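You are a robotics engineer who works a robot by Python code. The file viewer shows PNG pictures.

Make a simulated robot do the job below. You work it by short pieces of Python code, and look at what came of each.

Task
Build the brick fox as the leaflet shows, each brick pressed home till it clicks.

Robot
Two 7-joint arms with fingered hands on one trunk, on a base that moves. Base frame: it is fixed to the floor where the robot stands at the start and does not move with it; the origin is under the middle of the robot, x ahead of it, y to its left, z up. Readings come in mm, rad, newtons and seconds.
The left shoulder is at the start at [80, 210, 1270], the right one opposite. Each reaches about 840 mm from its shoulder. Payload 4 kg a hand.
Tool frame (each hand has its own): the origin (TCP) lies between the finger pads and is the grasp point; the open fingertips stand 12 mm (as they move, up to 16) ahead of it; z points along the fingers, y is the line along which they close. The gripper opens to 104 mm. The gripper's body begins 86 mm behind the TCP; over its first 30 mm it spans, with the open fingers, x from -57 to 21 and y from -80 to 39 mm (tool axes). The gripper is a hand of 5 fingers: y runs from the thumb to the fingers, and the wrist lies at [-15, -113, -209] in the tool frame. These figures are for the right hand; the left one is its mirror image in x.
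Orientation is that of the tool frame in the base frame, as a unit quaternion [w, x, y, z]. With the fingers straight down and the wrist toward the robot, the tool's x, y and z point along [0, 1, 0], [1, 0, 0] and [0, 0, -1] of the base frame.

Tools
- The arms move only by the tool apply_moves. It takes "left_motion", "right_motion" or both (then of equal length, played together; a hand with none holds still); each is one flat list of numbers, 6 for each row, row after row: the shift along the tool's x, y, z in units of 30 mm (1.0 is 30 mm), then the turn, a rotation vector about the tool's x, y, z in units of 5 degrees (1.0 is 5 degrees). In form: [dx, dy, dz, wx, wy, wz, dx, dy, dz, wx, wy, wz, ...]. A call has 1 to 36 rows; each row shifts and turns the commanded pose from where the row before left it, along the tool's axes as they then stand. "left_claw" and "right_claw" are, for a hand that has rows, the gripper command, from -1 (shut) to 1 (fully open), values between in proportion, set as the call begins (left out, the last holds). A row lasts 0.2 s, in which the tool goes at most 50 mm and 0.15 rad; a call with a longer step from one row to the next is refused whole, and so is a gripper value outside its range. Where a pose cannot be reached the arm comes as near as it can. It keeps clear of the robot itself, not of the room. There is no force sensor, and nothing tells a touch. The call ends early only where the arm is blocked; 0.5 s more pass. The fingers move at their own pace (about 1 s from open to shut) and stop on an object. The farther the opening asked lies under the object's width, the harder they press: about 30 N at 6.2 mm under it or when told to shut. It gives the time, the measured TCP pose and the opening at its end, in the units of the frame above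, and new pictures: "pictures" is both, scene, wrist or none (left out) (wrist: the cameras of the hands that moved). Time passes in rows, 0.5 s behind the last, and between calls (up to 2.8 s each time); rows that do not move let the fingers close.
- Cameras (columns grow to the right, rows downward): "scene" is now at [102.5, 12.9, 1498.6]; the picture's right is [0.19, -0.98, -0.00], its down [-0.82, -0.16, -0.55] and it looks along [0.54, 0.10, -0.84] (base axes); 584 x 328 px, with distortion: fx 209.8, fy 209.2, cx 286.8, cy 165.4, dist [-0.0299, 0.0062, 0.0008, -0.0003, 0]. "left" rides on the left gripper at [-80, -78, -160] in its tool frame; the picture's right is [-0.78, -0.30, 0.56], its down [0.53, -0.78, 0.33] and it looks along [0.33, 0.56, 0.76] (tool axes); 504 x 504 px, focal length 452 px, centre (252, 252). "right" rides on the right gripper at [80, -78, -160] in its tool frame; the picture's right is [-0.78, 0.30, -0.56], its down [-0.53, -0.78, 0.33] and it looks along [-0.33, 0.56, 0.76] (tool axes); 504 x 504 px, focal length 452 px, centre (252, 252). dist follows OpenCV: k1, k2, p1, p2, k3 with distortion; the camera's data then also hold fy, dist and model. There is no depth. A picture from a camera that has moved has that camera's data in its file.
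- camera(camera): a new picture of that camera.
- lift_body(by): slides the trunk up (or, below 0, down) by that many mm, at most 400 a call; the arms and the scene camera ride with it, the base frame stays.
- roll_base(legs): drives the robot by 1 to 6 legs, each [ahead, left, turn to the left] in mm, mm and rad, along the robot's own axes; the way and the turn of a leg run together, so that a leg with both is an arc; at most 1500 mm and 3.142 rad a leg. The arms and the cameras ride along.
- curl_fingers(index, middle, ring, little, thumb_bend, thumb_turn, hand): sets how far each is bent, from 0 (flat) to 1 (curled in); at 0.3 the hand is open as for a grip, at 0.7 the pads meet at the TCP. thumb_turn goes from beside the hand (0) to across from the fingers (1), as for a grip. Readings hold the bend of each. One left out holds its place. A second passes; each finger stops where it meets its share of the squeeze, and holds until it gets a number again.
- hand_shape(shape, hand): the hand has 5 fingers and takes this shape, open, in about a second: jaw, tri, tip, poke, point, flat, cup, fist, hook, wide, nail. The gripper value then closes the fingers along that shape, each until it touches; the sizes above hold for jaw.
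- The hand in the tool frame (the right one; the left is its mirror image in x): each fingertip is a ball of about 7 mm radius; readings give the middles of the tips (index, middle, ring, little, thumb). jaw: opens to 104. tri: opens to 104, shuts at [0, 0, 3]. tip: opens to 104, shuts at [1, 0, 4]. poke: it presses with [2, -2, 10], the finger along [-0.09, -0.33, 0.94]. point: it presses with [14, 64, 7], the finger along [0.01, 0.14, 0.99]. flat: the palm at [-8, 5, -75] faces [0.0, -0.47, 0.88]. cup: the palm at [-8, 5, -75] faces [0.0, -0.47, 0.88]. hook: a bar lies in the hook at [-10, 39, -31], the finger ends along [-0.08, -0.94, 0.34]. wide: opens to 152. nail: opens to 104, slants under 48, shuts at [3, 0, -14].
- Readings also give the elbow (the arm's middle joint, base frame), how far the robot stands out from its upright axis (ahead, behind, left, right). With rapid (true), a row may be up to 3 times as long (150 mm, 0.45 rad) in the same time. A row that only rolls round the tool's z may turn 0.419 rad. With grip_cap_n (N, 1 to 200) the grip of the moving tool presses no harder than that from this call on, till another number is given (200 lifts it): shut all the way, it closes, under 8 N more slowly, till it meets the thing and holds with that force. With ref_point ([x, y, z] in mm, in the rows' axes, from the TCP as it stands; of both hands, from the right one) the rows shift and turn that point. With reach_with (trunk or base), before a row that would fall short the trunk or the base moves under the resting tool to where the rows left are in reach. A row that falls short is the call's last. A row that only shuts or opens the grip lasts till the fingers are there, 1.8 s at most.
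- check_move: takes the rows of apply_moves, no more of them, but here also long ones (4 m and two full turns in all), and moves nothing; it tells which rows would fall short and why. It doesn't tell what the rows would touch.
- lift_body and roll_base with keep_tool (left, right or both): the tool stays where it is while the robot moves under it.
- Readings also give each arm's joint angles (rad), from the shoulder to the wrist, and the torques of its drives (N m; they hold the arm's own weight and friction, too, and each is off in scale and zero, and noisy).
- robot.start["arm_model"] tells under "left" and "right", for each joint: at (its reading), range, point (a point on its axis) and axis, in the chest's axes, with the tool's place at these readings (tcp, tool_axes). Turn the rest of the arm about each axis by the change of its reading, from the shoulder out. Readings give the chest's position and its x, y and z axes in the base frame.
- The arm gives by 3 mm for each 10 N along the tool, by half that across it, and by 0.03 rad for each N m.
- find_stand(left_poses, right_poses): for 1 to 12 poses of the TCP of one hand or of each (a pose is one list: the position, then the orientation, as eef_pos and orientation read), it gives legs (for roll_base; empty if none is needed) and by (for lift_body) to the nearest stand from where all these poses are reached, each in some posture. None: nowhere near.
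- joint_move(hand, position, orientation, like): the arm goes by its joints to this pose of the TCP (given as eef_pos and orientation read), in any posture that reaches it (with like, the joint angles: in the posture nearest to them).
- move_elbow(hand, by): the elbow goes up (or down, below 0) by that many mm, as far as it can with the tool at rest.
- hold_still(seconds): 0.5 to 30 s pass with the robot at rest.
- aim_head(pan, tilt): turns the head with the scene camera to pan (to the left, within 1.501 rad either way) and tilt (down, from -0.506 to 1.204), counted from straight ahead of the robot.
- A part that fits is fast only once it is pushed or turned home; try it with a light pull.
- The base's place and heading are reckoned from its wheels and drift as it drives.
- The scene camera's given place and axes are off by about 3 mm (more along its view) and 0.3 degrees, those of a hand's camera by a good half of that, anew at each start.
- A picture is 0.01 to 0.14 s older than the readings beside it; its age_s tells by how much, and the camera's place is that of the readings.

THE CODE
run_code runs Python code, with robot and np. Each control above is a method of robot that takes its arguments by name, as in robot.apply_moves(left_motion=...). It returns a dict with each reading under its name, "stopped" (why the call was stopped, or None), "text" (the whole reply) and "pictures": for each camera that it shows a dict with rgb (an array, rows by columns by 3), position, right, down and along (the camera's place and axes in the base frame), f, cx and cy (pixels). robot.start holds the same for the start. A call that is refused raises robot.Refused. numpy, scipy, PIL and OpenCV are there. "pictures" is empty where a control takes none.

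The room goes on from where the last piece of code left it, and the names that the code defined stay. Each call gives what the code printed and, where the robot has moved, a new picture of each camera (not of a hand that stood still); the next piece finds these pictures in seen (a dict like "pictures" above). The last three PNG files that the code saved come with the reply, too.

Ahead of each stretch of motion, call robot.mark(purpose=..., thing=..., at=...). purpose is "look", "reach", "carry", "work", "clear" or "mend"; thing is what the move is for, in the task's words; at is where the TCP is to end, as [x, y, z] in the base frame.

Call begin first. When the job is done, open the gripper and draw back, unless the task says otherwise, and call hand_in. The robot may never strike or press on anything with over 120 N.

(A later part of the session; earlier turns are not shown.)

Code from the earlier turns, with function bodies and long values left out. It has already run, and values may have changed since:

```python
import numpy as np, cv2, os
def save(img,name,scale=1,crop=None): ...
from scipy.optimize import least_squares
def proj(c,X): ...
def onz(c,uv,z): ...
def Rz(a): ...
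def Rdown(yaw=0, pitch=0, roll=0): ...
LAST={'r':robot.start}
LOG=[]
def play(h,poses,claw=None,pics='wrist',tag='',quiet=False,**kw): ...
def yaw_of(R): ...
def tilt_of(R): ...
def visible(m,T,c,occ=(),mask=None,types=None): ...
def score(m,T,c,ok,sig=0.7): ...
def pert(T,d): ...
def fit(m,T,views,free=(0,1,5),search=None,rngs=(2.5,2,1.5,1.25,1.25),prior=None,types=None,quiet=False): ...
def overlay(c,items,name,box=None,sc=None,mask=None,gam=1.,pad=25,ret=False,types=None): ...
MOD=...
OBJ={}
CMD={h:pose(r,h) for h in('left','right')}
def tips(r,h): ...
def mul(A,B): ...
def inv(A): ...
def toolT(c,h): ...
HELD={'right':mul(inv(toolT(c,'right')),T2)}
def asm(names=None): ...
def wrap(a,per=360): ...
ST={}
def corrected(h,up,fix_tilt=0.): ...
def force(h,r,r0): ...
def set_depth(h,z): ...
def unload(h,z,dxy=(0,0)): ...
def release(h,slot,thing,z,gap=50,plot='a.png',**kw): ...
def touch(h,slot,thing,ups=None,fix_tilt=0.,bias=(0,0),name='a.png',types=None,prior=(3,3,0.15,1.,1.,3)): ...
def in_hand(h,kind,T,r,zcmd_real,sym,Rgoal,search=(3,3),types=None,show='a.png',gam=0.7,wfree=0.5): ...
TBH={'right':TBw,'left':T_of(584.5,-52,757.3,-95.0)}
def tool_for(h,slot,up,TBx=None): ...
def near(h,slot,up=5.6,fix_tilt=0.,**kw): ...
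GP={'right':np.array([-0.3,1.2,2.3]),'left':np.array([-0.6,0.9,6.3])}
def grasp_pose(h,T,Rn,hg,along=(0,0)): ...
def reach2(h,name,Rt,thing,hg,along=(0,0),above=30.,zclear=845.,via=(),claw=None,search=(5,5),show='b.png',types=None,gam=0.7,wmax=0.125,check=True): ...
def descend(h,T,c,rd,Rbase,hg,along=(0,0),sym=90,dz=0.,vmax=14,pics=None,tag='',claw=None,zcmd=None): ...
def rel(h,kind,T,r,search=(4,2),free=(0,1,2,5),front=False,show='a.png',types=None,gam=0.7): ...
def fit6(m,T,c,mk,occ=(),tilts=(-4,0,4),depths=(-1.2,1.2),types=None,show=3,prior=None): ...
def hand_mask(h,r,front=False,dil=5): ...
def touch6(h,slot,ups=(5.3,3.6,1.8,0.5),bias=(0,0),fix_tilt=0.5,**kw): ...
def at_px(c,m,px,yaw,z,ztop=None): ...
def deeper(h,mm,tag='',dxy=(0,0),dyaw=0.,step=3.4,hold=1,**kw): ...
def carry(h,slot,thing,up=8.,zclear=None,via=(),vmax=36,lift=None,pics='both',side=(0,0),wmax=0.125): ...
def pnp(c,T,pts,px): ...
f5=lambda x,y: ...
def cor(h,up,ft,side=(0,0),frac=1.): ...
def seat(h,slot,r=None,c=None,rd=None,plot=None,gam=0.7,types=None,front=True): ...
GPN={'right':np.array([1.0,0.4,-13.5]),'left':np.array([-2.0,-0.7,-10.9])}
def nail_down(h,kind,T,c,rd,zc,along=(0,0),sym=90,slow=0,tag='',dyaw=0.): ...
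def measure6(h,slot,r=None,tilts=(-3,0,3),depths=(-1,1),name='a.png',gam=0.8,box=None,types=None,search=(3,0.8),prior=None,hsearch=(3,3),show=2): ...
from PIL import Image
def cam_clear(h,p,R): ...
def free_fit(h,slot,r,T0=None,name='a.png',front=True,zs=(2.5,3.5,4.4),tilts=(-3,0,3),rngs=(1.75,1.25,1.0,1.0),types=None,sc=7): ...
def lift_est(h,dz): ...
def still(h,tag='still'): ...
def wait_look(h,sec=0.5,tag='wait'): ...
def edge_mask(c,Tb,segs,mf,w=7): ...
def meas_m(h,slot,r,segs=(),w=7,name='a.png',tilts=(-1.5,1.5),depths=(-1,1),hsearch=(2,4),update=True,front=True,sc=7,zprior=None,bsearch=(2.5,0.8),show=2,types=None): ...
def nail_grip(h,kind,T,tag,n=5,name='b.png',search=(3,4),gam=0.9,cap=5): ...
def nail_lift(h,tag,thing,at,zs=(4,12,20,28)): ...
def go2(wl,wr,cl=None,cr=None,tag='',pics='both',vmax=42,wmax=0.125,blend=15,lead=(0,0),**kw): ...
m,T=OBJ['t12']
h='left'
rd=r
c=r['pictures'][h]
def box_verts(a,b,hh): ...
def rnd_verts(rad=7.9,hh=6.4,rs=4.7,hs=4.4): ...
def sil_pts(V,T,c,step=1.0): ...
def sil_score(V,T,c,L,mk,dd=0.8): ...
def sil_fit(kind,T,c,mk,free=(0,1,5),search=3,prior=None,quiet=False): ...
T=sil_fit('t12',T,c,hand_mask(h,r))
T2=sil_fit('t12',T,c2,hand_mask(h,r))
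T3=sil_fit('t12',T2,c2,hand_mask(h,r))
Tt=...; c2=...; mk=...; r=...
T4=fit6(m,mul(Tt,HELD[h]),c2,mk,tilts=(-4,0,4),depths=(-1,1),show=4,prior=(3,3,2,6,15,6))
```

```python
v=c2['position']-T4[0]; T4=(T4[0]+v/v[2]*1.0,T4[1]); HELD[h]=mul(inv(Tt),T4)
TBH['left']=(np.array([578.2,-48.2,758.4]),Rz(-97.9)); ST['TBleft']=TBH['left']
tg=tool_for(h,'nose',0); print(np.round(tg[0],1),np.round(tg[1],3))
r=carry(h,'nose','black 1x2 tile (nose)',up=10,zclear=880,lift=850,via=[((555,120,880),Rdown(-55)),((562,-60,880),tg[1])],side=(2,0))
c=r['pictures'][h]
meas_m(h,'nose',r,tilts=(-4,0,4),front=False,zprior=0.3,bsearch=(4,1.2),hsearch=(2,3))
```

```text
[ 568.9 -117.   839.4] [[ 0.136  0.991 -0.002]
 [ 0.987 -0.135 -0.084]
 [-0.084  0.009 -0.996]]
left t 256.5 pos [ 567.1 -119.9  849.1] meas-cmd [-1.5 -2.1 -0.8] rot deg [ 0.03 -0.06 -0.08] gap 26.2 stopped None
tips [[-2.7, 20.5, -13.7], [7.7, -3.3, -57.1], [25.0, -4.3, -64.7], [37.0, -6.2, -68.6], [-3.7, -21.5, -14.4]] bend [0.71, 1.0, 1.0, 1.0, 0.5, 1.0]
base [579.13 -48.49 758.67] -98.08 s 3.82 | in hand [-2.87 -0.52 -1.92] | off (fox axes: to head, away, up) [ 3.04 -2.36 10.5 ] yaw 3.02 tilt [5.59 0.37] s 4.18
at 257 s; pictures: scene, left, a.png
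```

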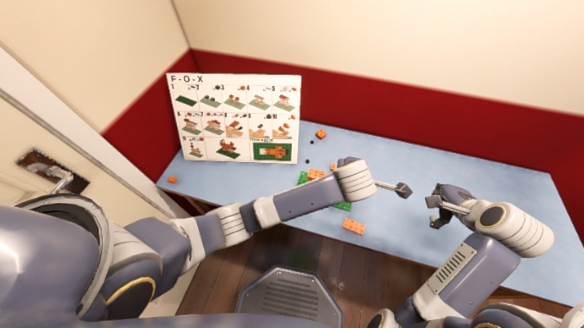

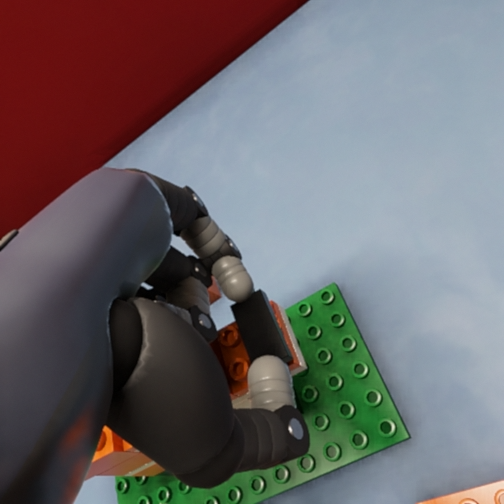

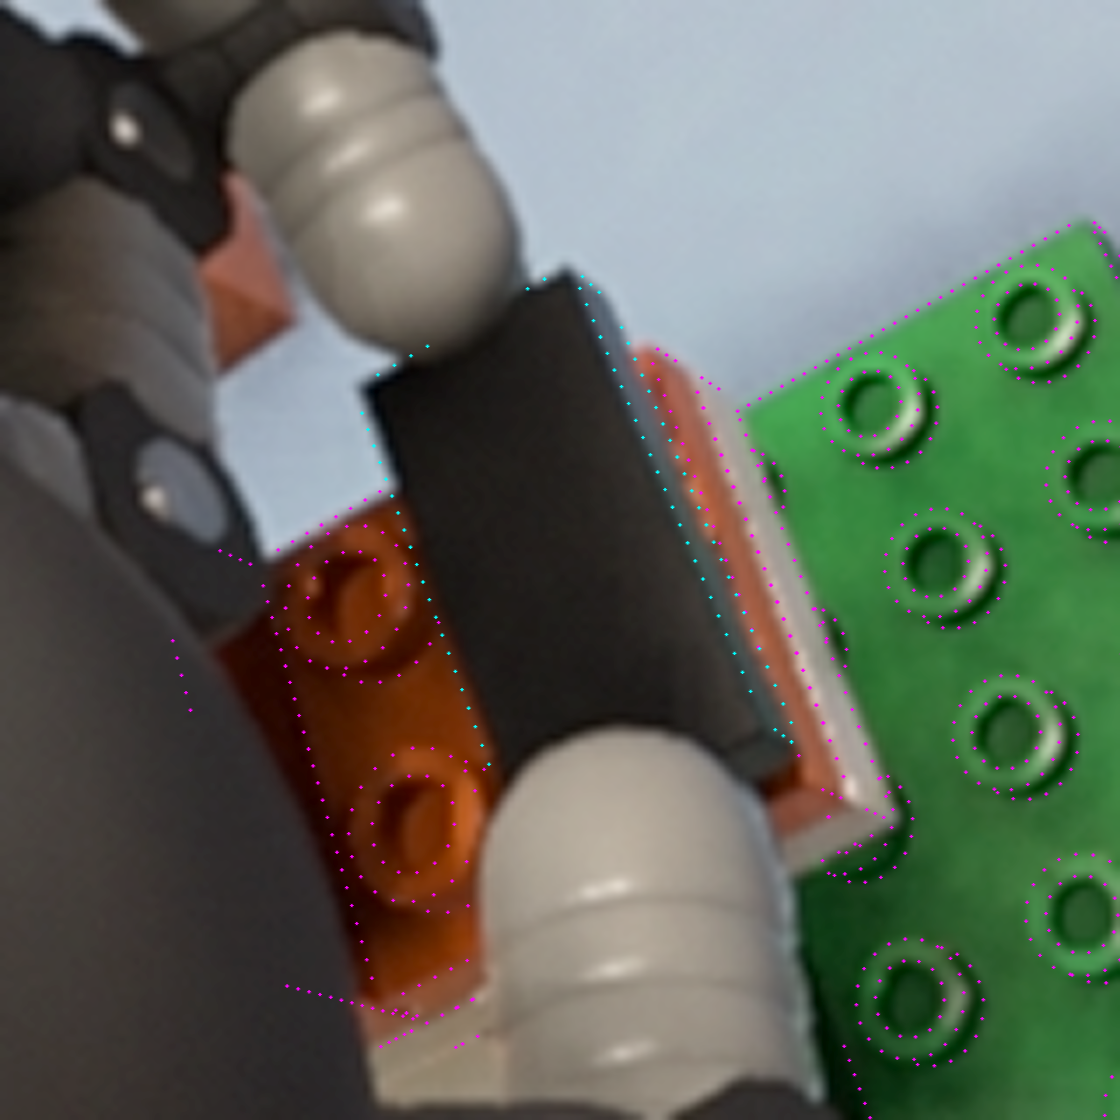

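```python
def pnp2(c,T,pts,px,zsig=0.4):
    def res(x):
        t,R=pert(T,x); return np.r_[(proj(c,np.array(pts)@R.T+t)-np.array(px)).ravel(),(t[2]-T[0][2])/zsig*0.4]
    s=least_squares(res,np.zeros(6)); return pert(T,s.x),np.round(s.fun,1)
def from_zoom(c,T,m,pts,sc=7):
    uv=proj(c,T[0]+[0,0,m.h/2]); ww=int(560/sc); o=np.array([int(max(0,uv[0]-ww)),int(max(0,uv[1]-ww))]); return (np.array(pts)+0.5)/sc-0.5+o
def show_off(T):
    G=ST['G']; print('off',np.round(ST['Tb'][1].T@(T[0]-G[0]),2),'yaw %.2f'%wrap(yaw_of(T[1])-yaw_of(G[1])),'tilt',tilt_of(T[1]))
Th=ST['Th']; px=from_zoom(c,Th,m,[(360,384),(568,266),(757,733),(794,766)])
V=np.array([(15.9,7.9,6.4),(15.9,-7.9,6.4),(-15.9,-7.9,6.4),(-15.9,-7.9,0)])
print(np.round(proj(c,V@Th[1].T+Th[0])-px,1))
Tp,e=pnp2(c,Th,V,px); show_off(Tp); print(e)
mk=hand_mask(h,r,dil=3)
# tighter mask: only the two fingertips
def tip_mask(h,r,c):
    mk=hand_mask(h,r,dil=3).copy(); return mk
T5=fit(m,Tp,[(c,(),None)],free=range(6),prior=(3,3,0.3,8,8,8),rngs=(1.25,1,1)); show_off(T5)
overlay(c,[(m,Tp),(m,T5)],'b.png',pad=25,gam=0.6)
```

```text
[[-1.3  0.6]
 [ 0.3 -0.6]
 [ 1.1 -1.8]
 [ 1.6 -2.1]]
off [ 2.85 -2.47 10.39] yaw 1.05 tilt [4.05 0.11]
[-0.8  0.3  0.8 -0.2 -0.5  0.3  0.4 -0.4 -0.1]
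fit [ 566.5  -122.08  852.47] yaw -5.27 tilt [ 5.99 -0.16] n 264 med 0.05
off [ 2.92 -2.33 10.36] yaw 2.81 tilt [ 5.99 -0.16]
at 257 s; pictures: b.png
```

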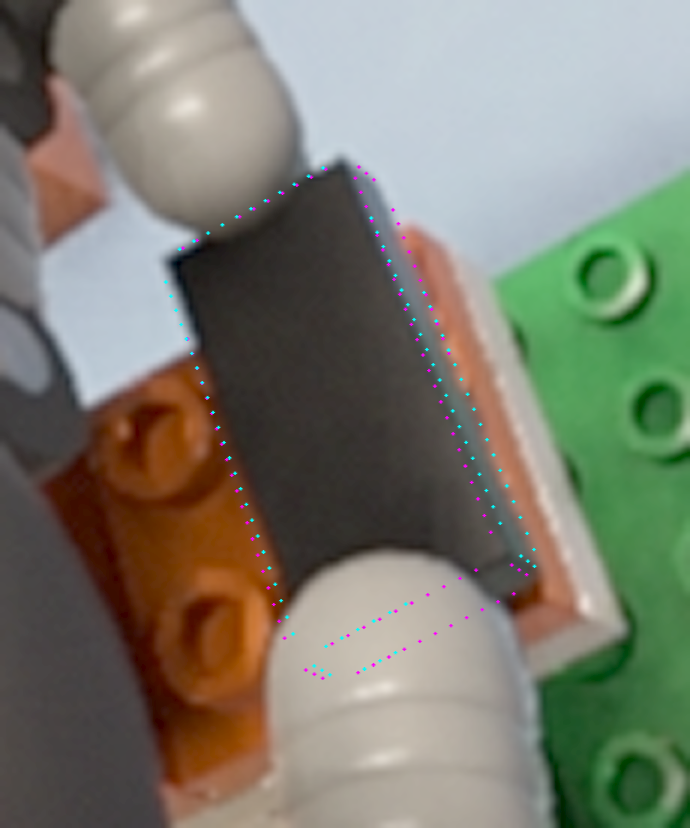

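```python
ST['dy']=2.0
r=play(h,[cor(h,8.5,0.5,(0.8,0)),cor(h,6.8,0.85,(0,0)),cor(h,5.8,0.85,(0,0))],tag='nose_near'); tips(r,h)
c=r['pictures'][h]
meas_m(h,'nose',r,tilts=(-2,2),front=False,zprior=0.3,hsearch=(1.5,3))
```

```text
left t 257.7 pos [ 569.6 -117.4  844.5] meas-cmd [-1.8 -2.  -0.5] rot deg [ 0.19 -0.41  0.08] gap 26.2 stopped None
tips [[-2.7, 20.5, -13.7], [7.7, -3.3, -57.1], [25.0, -4.3, -64.7], [37.0, -6.2, -68.6], [-3.7, -21.5, -14.4]] bend [0.71, 1.0, 1.0, 1.0, 0.5, 1.0]
base [578.83 -48.86 758.49] -98.10 s 3.61 | in hand [-2.68 -0.51 -1.94] | off (fox axes: to head, away, up) [-0.68  0.32  5.04] yaw 0.50 tilt [ 1.49 -0.97] s 4.34
at 258 s; pictures: scene, left, a.png
```

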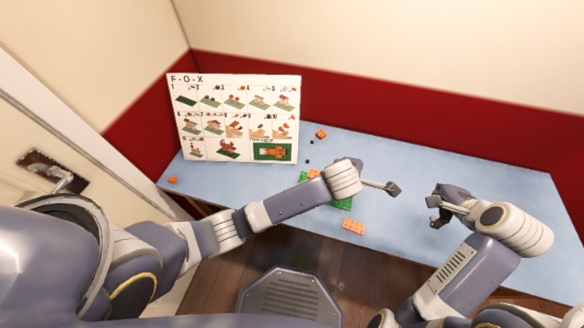

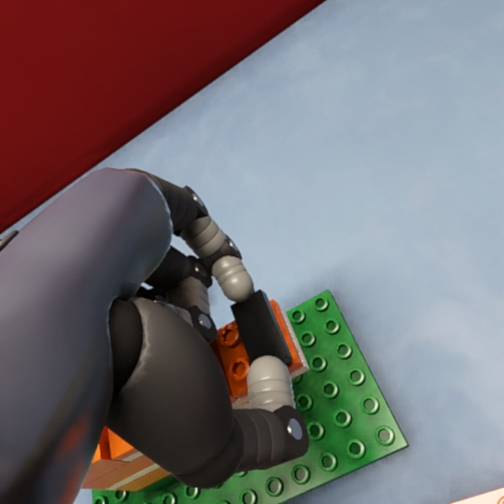

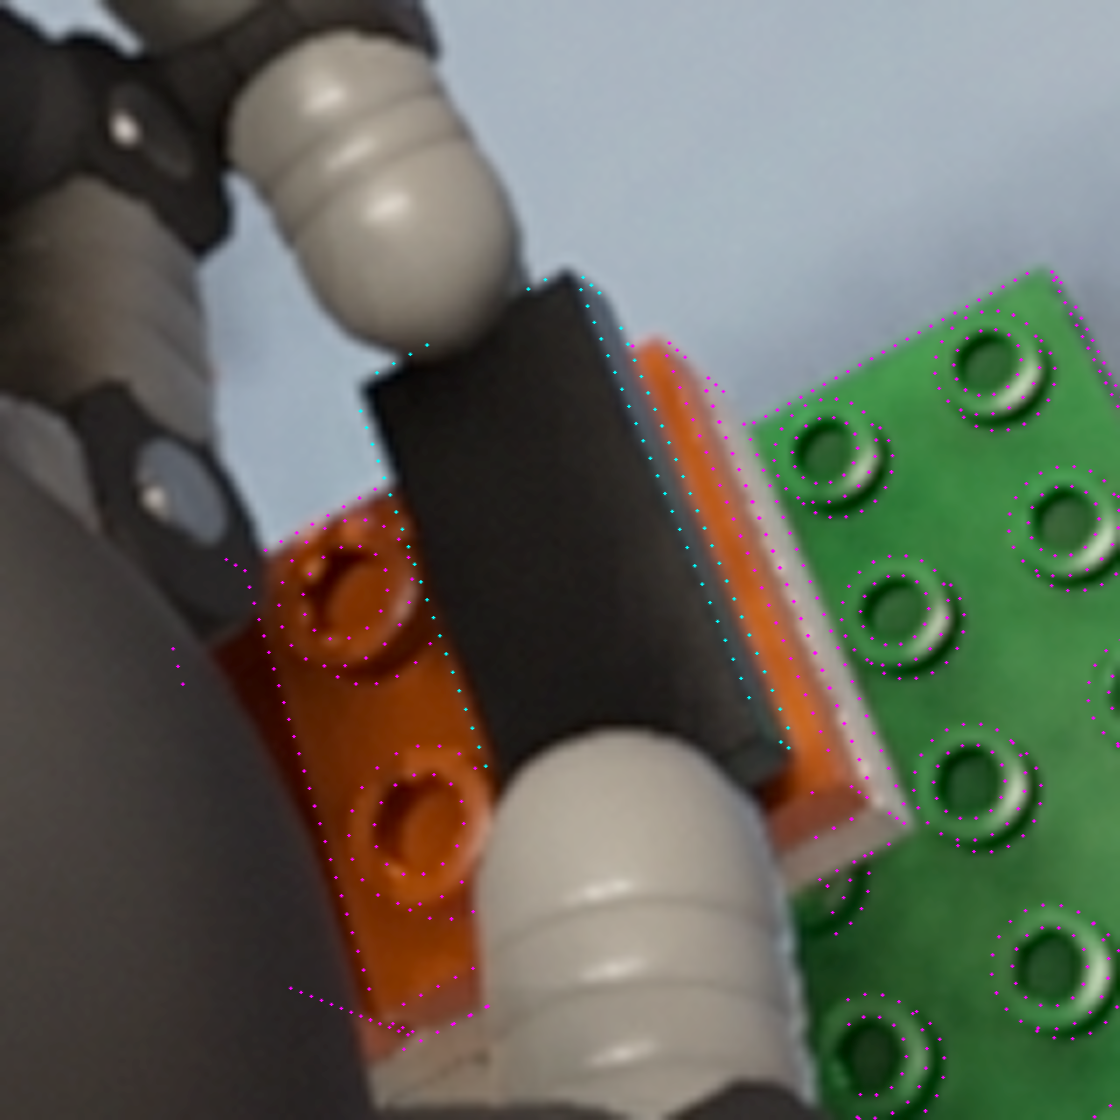

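```python
robot.mark(purpose='work',thing='black 1x2 tile (nose)',at=corrected(h,0)[0].tolist())
ST['r0']=LAST['r']; ST['dy']=0.
r=play(h,[cor(h,u,0.,(0.0,0)) for u in(4.7,3.5,2.0,0.6)],tag='nose_touch'); print('F',force(h,r,ST['r0'])); tips(r,h)
c=r['pictures'][h]
meas_m(h,'nose',r,tilts=(-2,2),front=False,zprior=0.3,hsearch=(1.5,3)); seat(h,'nose',r,front=False)
```

```text
left t 258.7 pos [ 571.8 -117.3  840.7] meas-cmd [ 0.8 -1.3  0.1] rot deg [ 0.11 -0.48  0.17] gap 26.6 stopped None
F [ 1.3 -1.2 -4.8]
tips [[-2.7, 20.5, -13.7], [7.7, -3.3, -57.1], [25.0, -4.3, -64.7], [37.0, -6.2, -68.6], [-2.2, -21.2, -15.3]] bend [0.71, 1.0, 1.0, 1.0, 0.5, 1.0]
base [579.35 -49.25 758.94] -97.77 s 4.06 | in hand [-2.63 -0.31 -1.9 ] | off (fox axes: to head, away, up) [-0.06 -0.06  3.08] yaw 0.06 tilt [-2.49  0.08] s 4.64
seat nose dz scan 3.50 fit 4.06 score 4.38 | with tilt 2.71 [-3.34 -0.16] | base [579.34 -49.25 758.93] -97.77 [-0.15  0.12] s 4.05
at 259 s; pictures: scene, a.png
```

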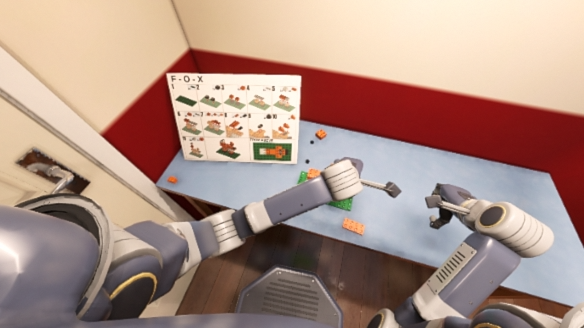

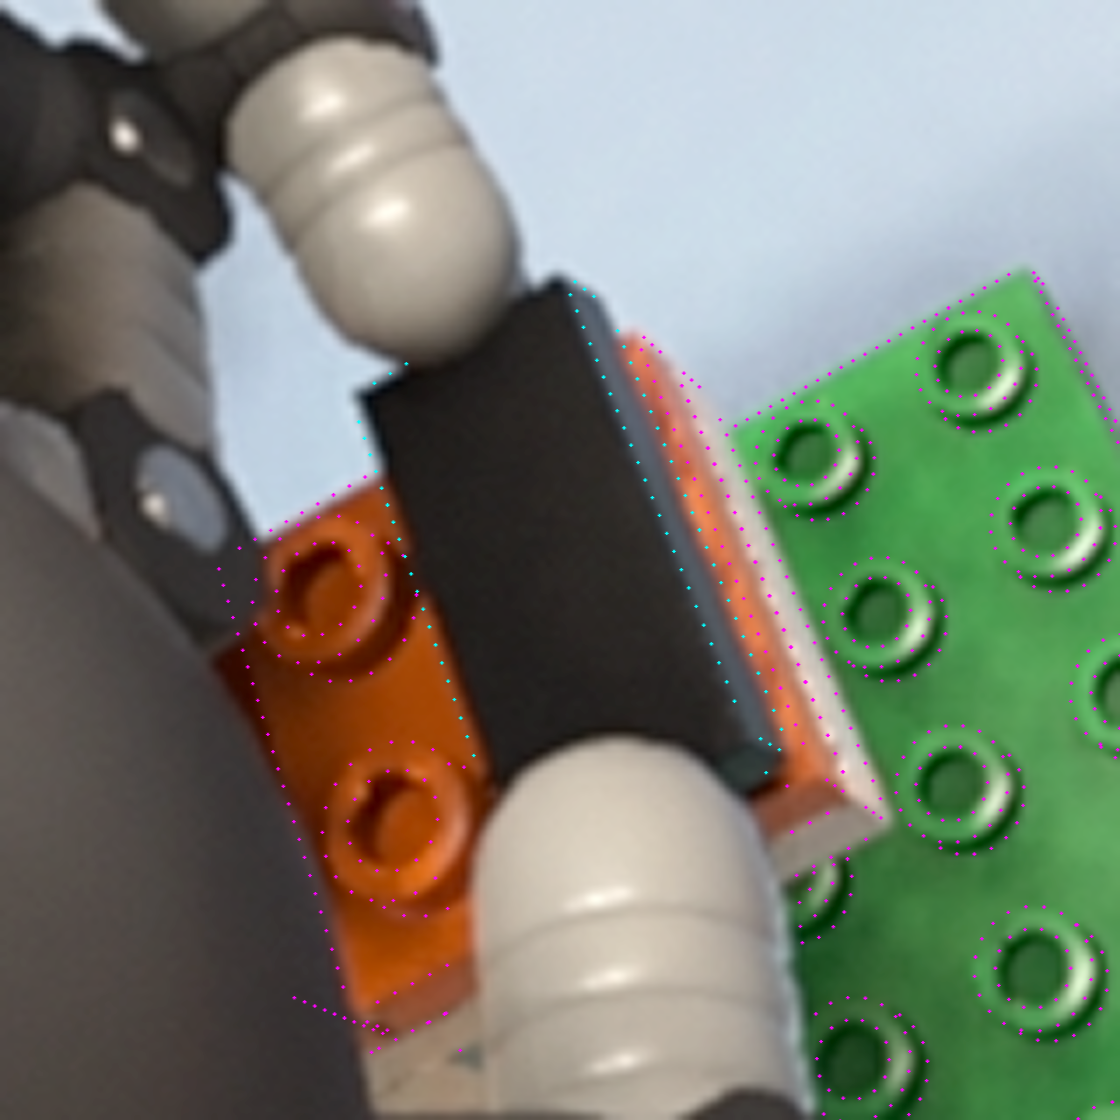

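```python
r=deeper(h,9.5,tag='nose_press',dxy=(-0.3,0),grip_cap_n=18)
seat(h,'nose',r,front=False,plot=None)
meas_m(h,'nose',r,tilts=(-2,2),front=False,zprior=0.6,hsearch=(1.5,3))
```

```text
left t 259.9 pos [ 569.8 -117.7  836.3] meas-cmd [-0.9 -1.7  5.2] rot deg [-0.07 -0.63  0.1 ] gap 26.6 stopped None
tips [[-2.7, 20.5, -13.7], [8.6, -3.2, -58.4], [24.7, -3.5, -66.3], [36.8, -4.7, -69.6], [-3.0, -22.5, -15.3]] bend [0.71, 1.0, 1.0, 1.0, 0.5, 1.0]
F [  2.7  -1.7 -12.5]
seat nose dz scan -0.75 fit -1.06 score 4.53 | with tilt -0.81 [0.89 1.81] | base [579.26 -49.24 757.17] -97.78 [-0.11  0.23] s 3.89
base [579.27 -49.24 757.17] -97.79 s 3.86 | in hand [-2.99  0.47 -1.84] | off (fox axes: to head, away, up) [ 0.27  1.11 -2.13] yaw 2.38 tilt [-0.51 -2.85] s 4.13
at 260 s; pictures: scene, left, a.png
```

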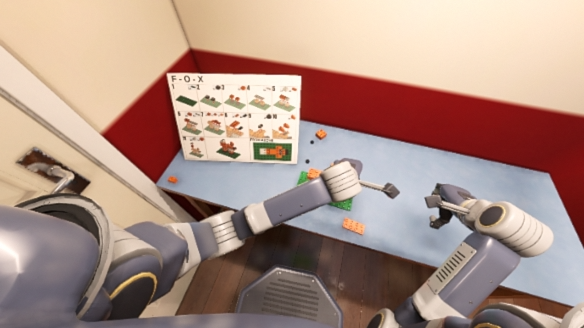

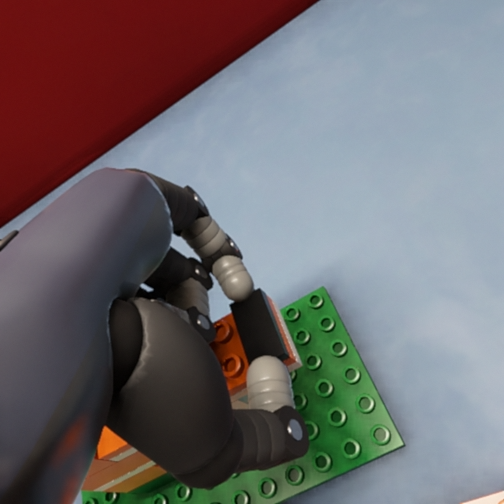

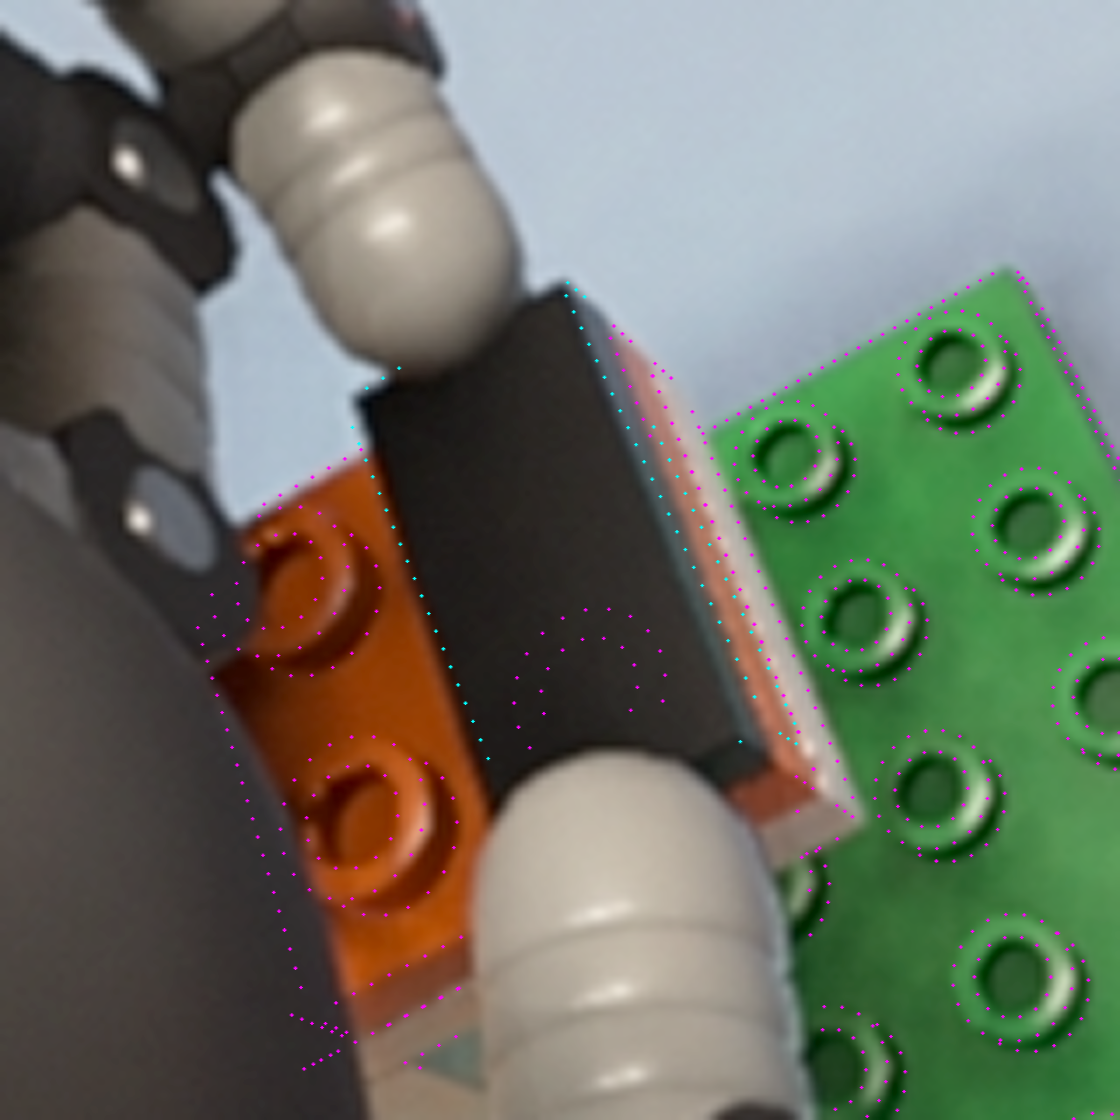

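```python
c=r['pictures'][h]; Tb=ST['Tb']; G=ST['G']
uv=proj(c,G[0]+[0,0,3]); bx=(int(uv[0]-55),int(uv[1]-55),int(uv[0]+55),int(uv[1]+55))
overlay(c,[(asm(),Tb),(m,G)],'a.png',box=bx,sc=10,gam=0.6,mask=hand_mask(h,r,dil=3))
save((255*(c['rgb']/255.)**0.6).astype(np.uint8),'b.png',10,bx)
```

```text
at 260 s; pictures: a.png, b.png
```

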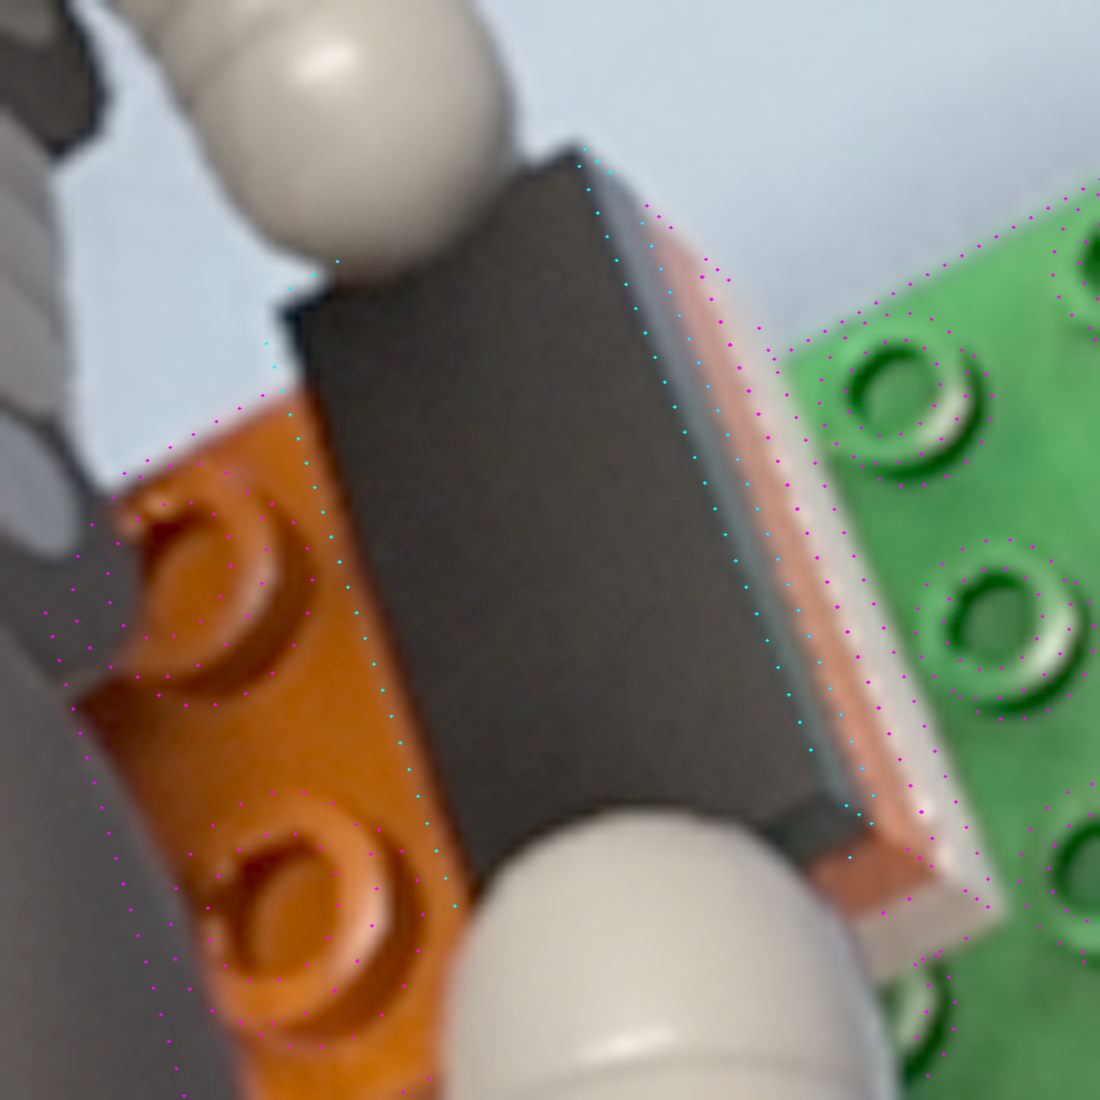

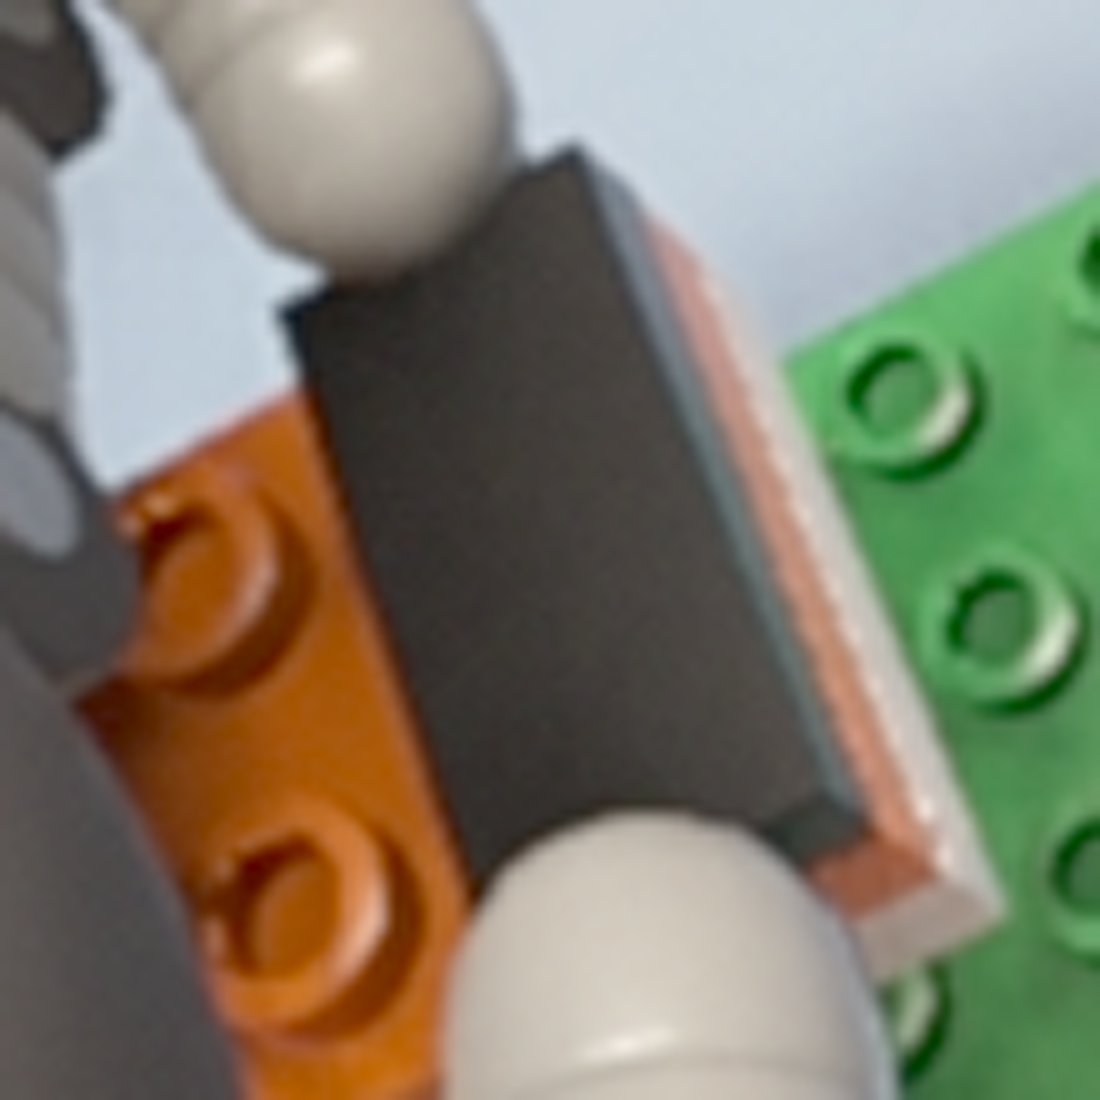

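```python
r=deeper(h,2.0,tag='nose_press2',pics=None,hold=0)
r=release(h,'nose','black 1x2 tile (nose)',838.5,gap=43,plot='a.png',front=False)
for i,e in enumerate(LOG):
    c=e['c']; P=np.array([515,478,768.]); uv=proj(c,P); d=np.dot(P-c['position'],c['along']); H_,W_=c['rgb'].shape[:2]
    if 0<uv[0]<W_ and 0<uv[1]<H_ and 0<d and (e['cam']!='scene' or i<12): print(i,e['tag'],e['cam'],np.round(uv),round(d),np.round(c['position']))
print(r["left joints allow a turn about the tool's z of"])
```

```text
left t 260.5 pos [ 569.8 -117.9  835.9] meas-cmd [-0.9 -1.9  6.8] rot deg [-0.32 -0.69  0.1 ] gap 26.8 stopped None
tips [[-2.7, 20.5, -13.7], [8.6, -3.2, -58.4], [24.7, -3.5, -66.3], [36.8, -4.7, -69.6], [-3.0, -22.5, -15.3]] bend [0.71, 1.0, 1.0, 1.0, 0.5, 1.0]
F [  4.8  -3.8 -16.8]
left t 262.8 pos [ 569.5 -117.6  834.6] meas-cmd [-1.2 -1.6 -3.9] rot deg [ 0.28 -0.34  0.07] gap 42.6 stopped None
seat nose dz scan -0.50 fit -0.59 score 4.47 | with tilt -0.29 [1.42 1.56] | base [579.95 -48.31 758.54] -97.78 [-0.13  0.18] s 3.86
0 start scene [197. 162.] 881 [ 102.   13. 1499.]
3 leaf2 scene [197. 162.] 881 [ 102.   13. 1499.]
4 leaf2 left [249. 385.] 510 [ 504.  138. 1176.]
5 roll scene [183. 191.] 808 [ 240.   14. 1499.]
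6 stand scene [172. 180.] 733 [ 239.   14. 1409.]
9 blk1_hover scene [172. 180.] 732 [ 240.   14. 1409.]
11 blk1_hover2 scene [172. 180.] 732 [ 240.   14. 1409.]
53 b24_hover left [326. 459.] 201 [473. 340. 940.]
83 b24_down left [277. 459.] 182 [471. 342. 909.]
84 b24_grip left [277. 458.] 183 [470. 342. 909.]
102 wp2_hover left [ 74. 480.] 237 [464. 258. 936.]
103 wp2_down left [ 31. 481.] 222 [464. 254. 912.]
104 wp2_grip left [ 29. 483.] 221 [464. 253. 912.]
105 wp2_grip2 left [ 31. 479.] 222 [464. 254. 913.]
106 wp2_lift left [ 72. 477.] 240 [464. 254. 936.]
[3.665, -1.222]
at 263 s; pictures: scene, left, a.png
```

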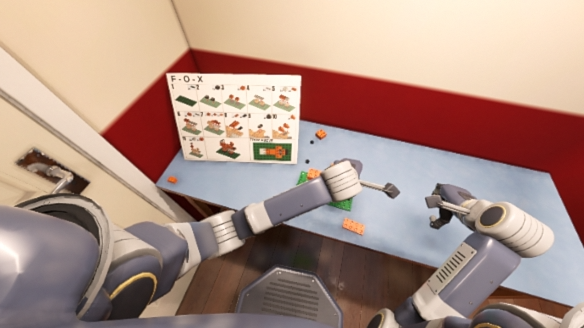

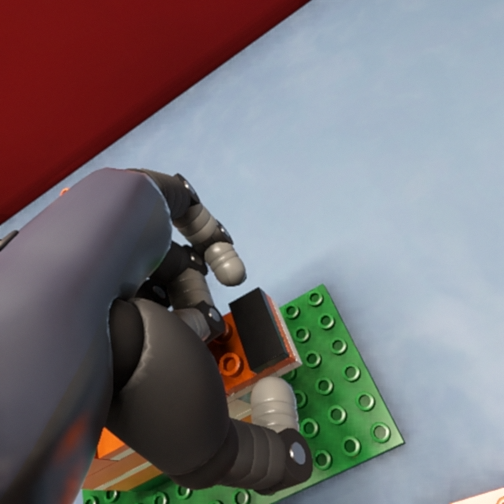

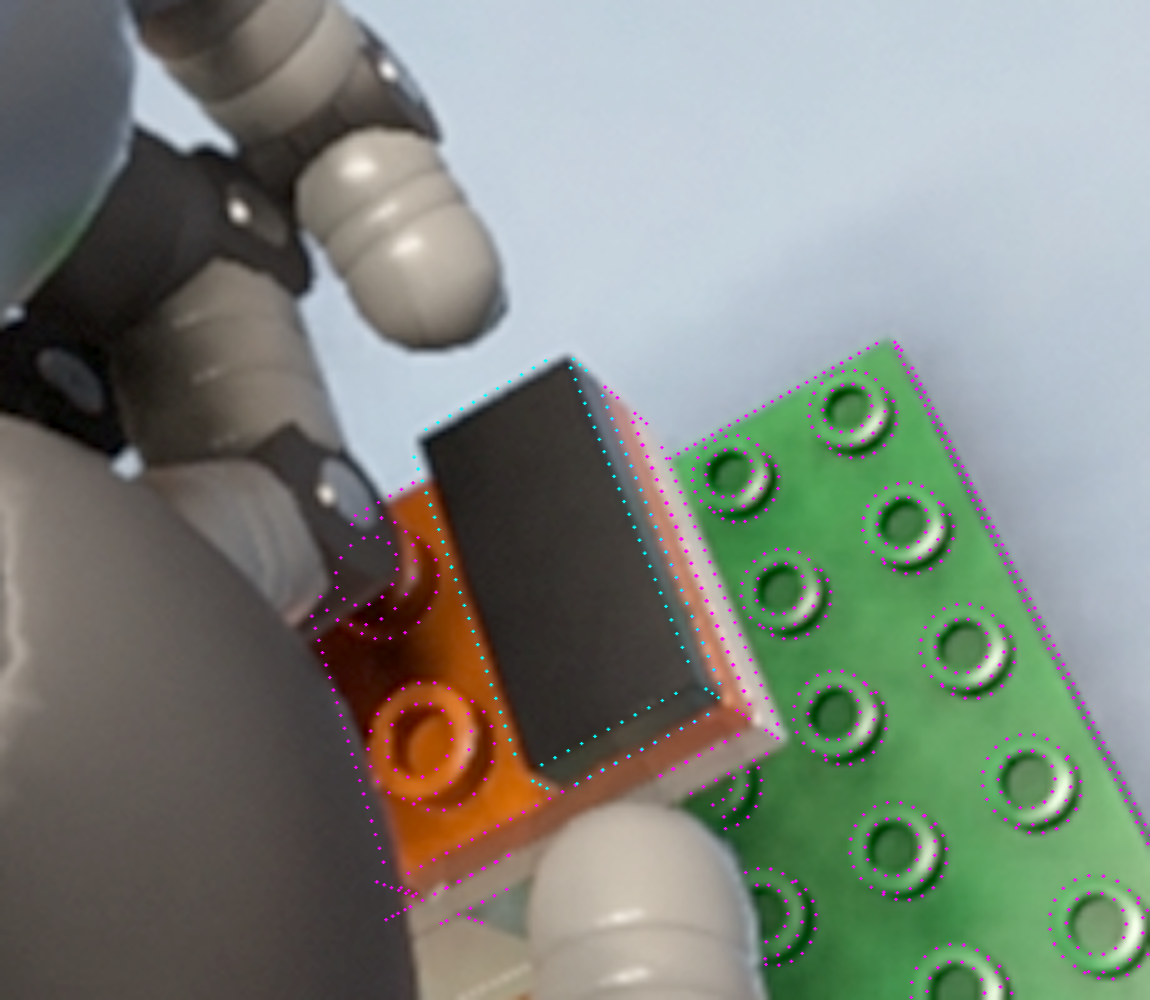

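```python
print('F',force(h,r,ST['r0']), r['left_joint torques'], ST['r0']['left_joint torques'], r['chest position'], ST['r0']['chest position'])
print(np.round(toolT(r['pictures'][h],h)[0],1), r['left_eef_pos'], CMD[h][0], r['left_elbow'], r['left_fingertips'])
rr=robot.camera(camera='left'); cc=rr['pictures']['left']; print(np.round(toolT(cc,h)[0],1))
Image.fromarray(np.hstack([cv2.resize(LOG[4]['c']['rgb'],None,fx=1.5,fy=1.5,interpolation=cv2.INTER_CUBIC),cv2.resize(LOG[53]['c']['rgb'],None,fx=1.5,fy=1.5,interpolation=cv2.INTER_CUBIC)])).save('a.png')
save(LOG[6]['c']['rgb'],'b.png',4,(0,0,300,300))
```

```text
F [ 0.3 -0.6  0.6] [-0.13, 8.2, 2.16, 5.76, -0.72, 0.95, -0.02] [0.02, 7.66, 2.15, 5.56, -0.75, 0.9, -0.03] [140.7, -0.2, 1179.1] [140.4, -0.0, 1180.2]
[ 571.4 -117.   836.8] [569.5, -117.6, 834.6] [ 570.69498963 -116.01799134  838.5       ] [341.6, 195.4, 908.2] [[-0.9, 28.3, -14.0], [7.4, -4.2, -47.8], [24.8, -7.6, -57.5], [35.6, -7.3, -62.6], [-0.7, -29.5, -14.6]]
[ 571.4 -117.   836.8]
at 263 s; pictures: a.png, b.png
```

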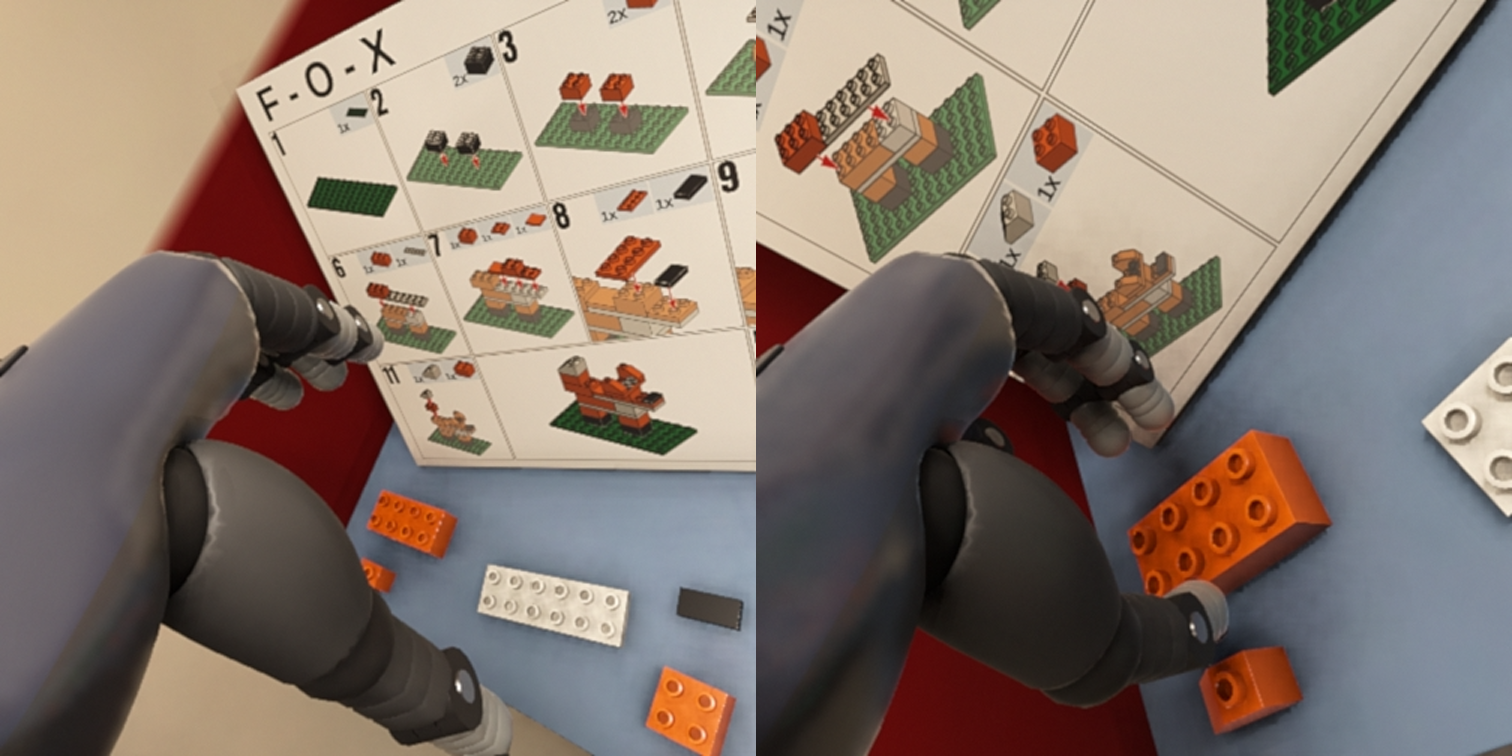

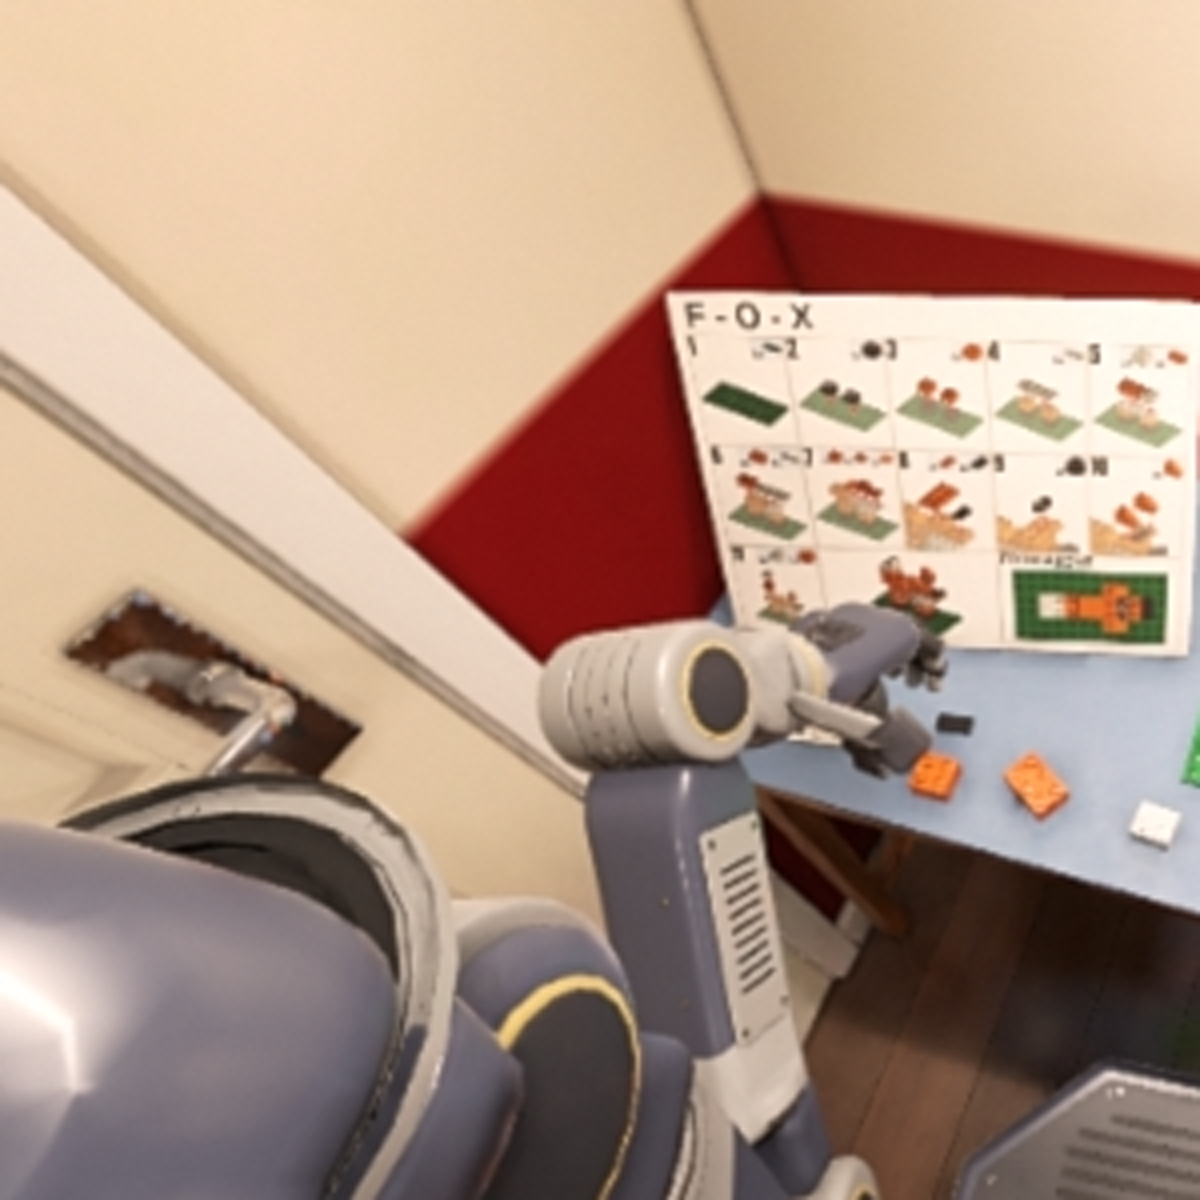

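```python
c53=LOG[53]['c']; m12=MOD['s12']
best=None
for yw in range(50,131,10):
    for xy in [(515,478),(510,472),(520,484),(520,472),(510,484)]:
        try:
            T=fit(m12,(np.array([xy[0],xy[1],757.2]),Rz(yw)),[(c53,(),hand_mask('left',LOG[53]['r']))],search=(5,5),quiet=True)
        except Exception as ex: continue
        s=score(m12,T,c53,visible(m12,T,c53))
        if best is None or s>best[0]: best=(s,T)
print(best[0],best[1][0],yaw_of(best[1][1])); OBJ['s2']=[m12,best[1]]
overlay(c53,[tuple(OBJ['s2'])],'a.png',pad=40,gam=0.7)
for uv in[(230,330),(258,460),(268,500),(212,290)]: print(uv,np.round(onz(c53,uv,757.2),1))
ims=[cv2.resize(LOG[i]['c']['rgb'][30:260,0:260],None,fx=3,fy=3,interpolation=cv2.INTER_CUBIC) for i in(0,len(LOG)-1-[e['cam'] for e in LOG[::-1]].index('scene'))]
Image.fromarray(np.hstack(ims)).save('b.png')
```

```text
3.475935859656685 [516.00970381 483.21308129 757.2       ] 83.04212987290316
(230, 330) [611.6 515.6 757.2]
(258, 460) [536.6 530.6 757.2]
(268, 500) [517.  533.5 757.2]
(212, 290) [646.  518.  757.2]
at 263 s; pictures: a.png, b.png
```

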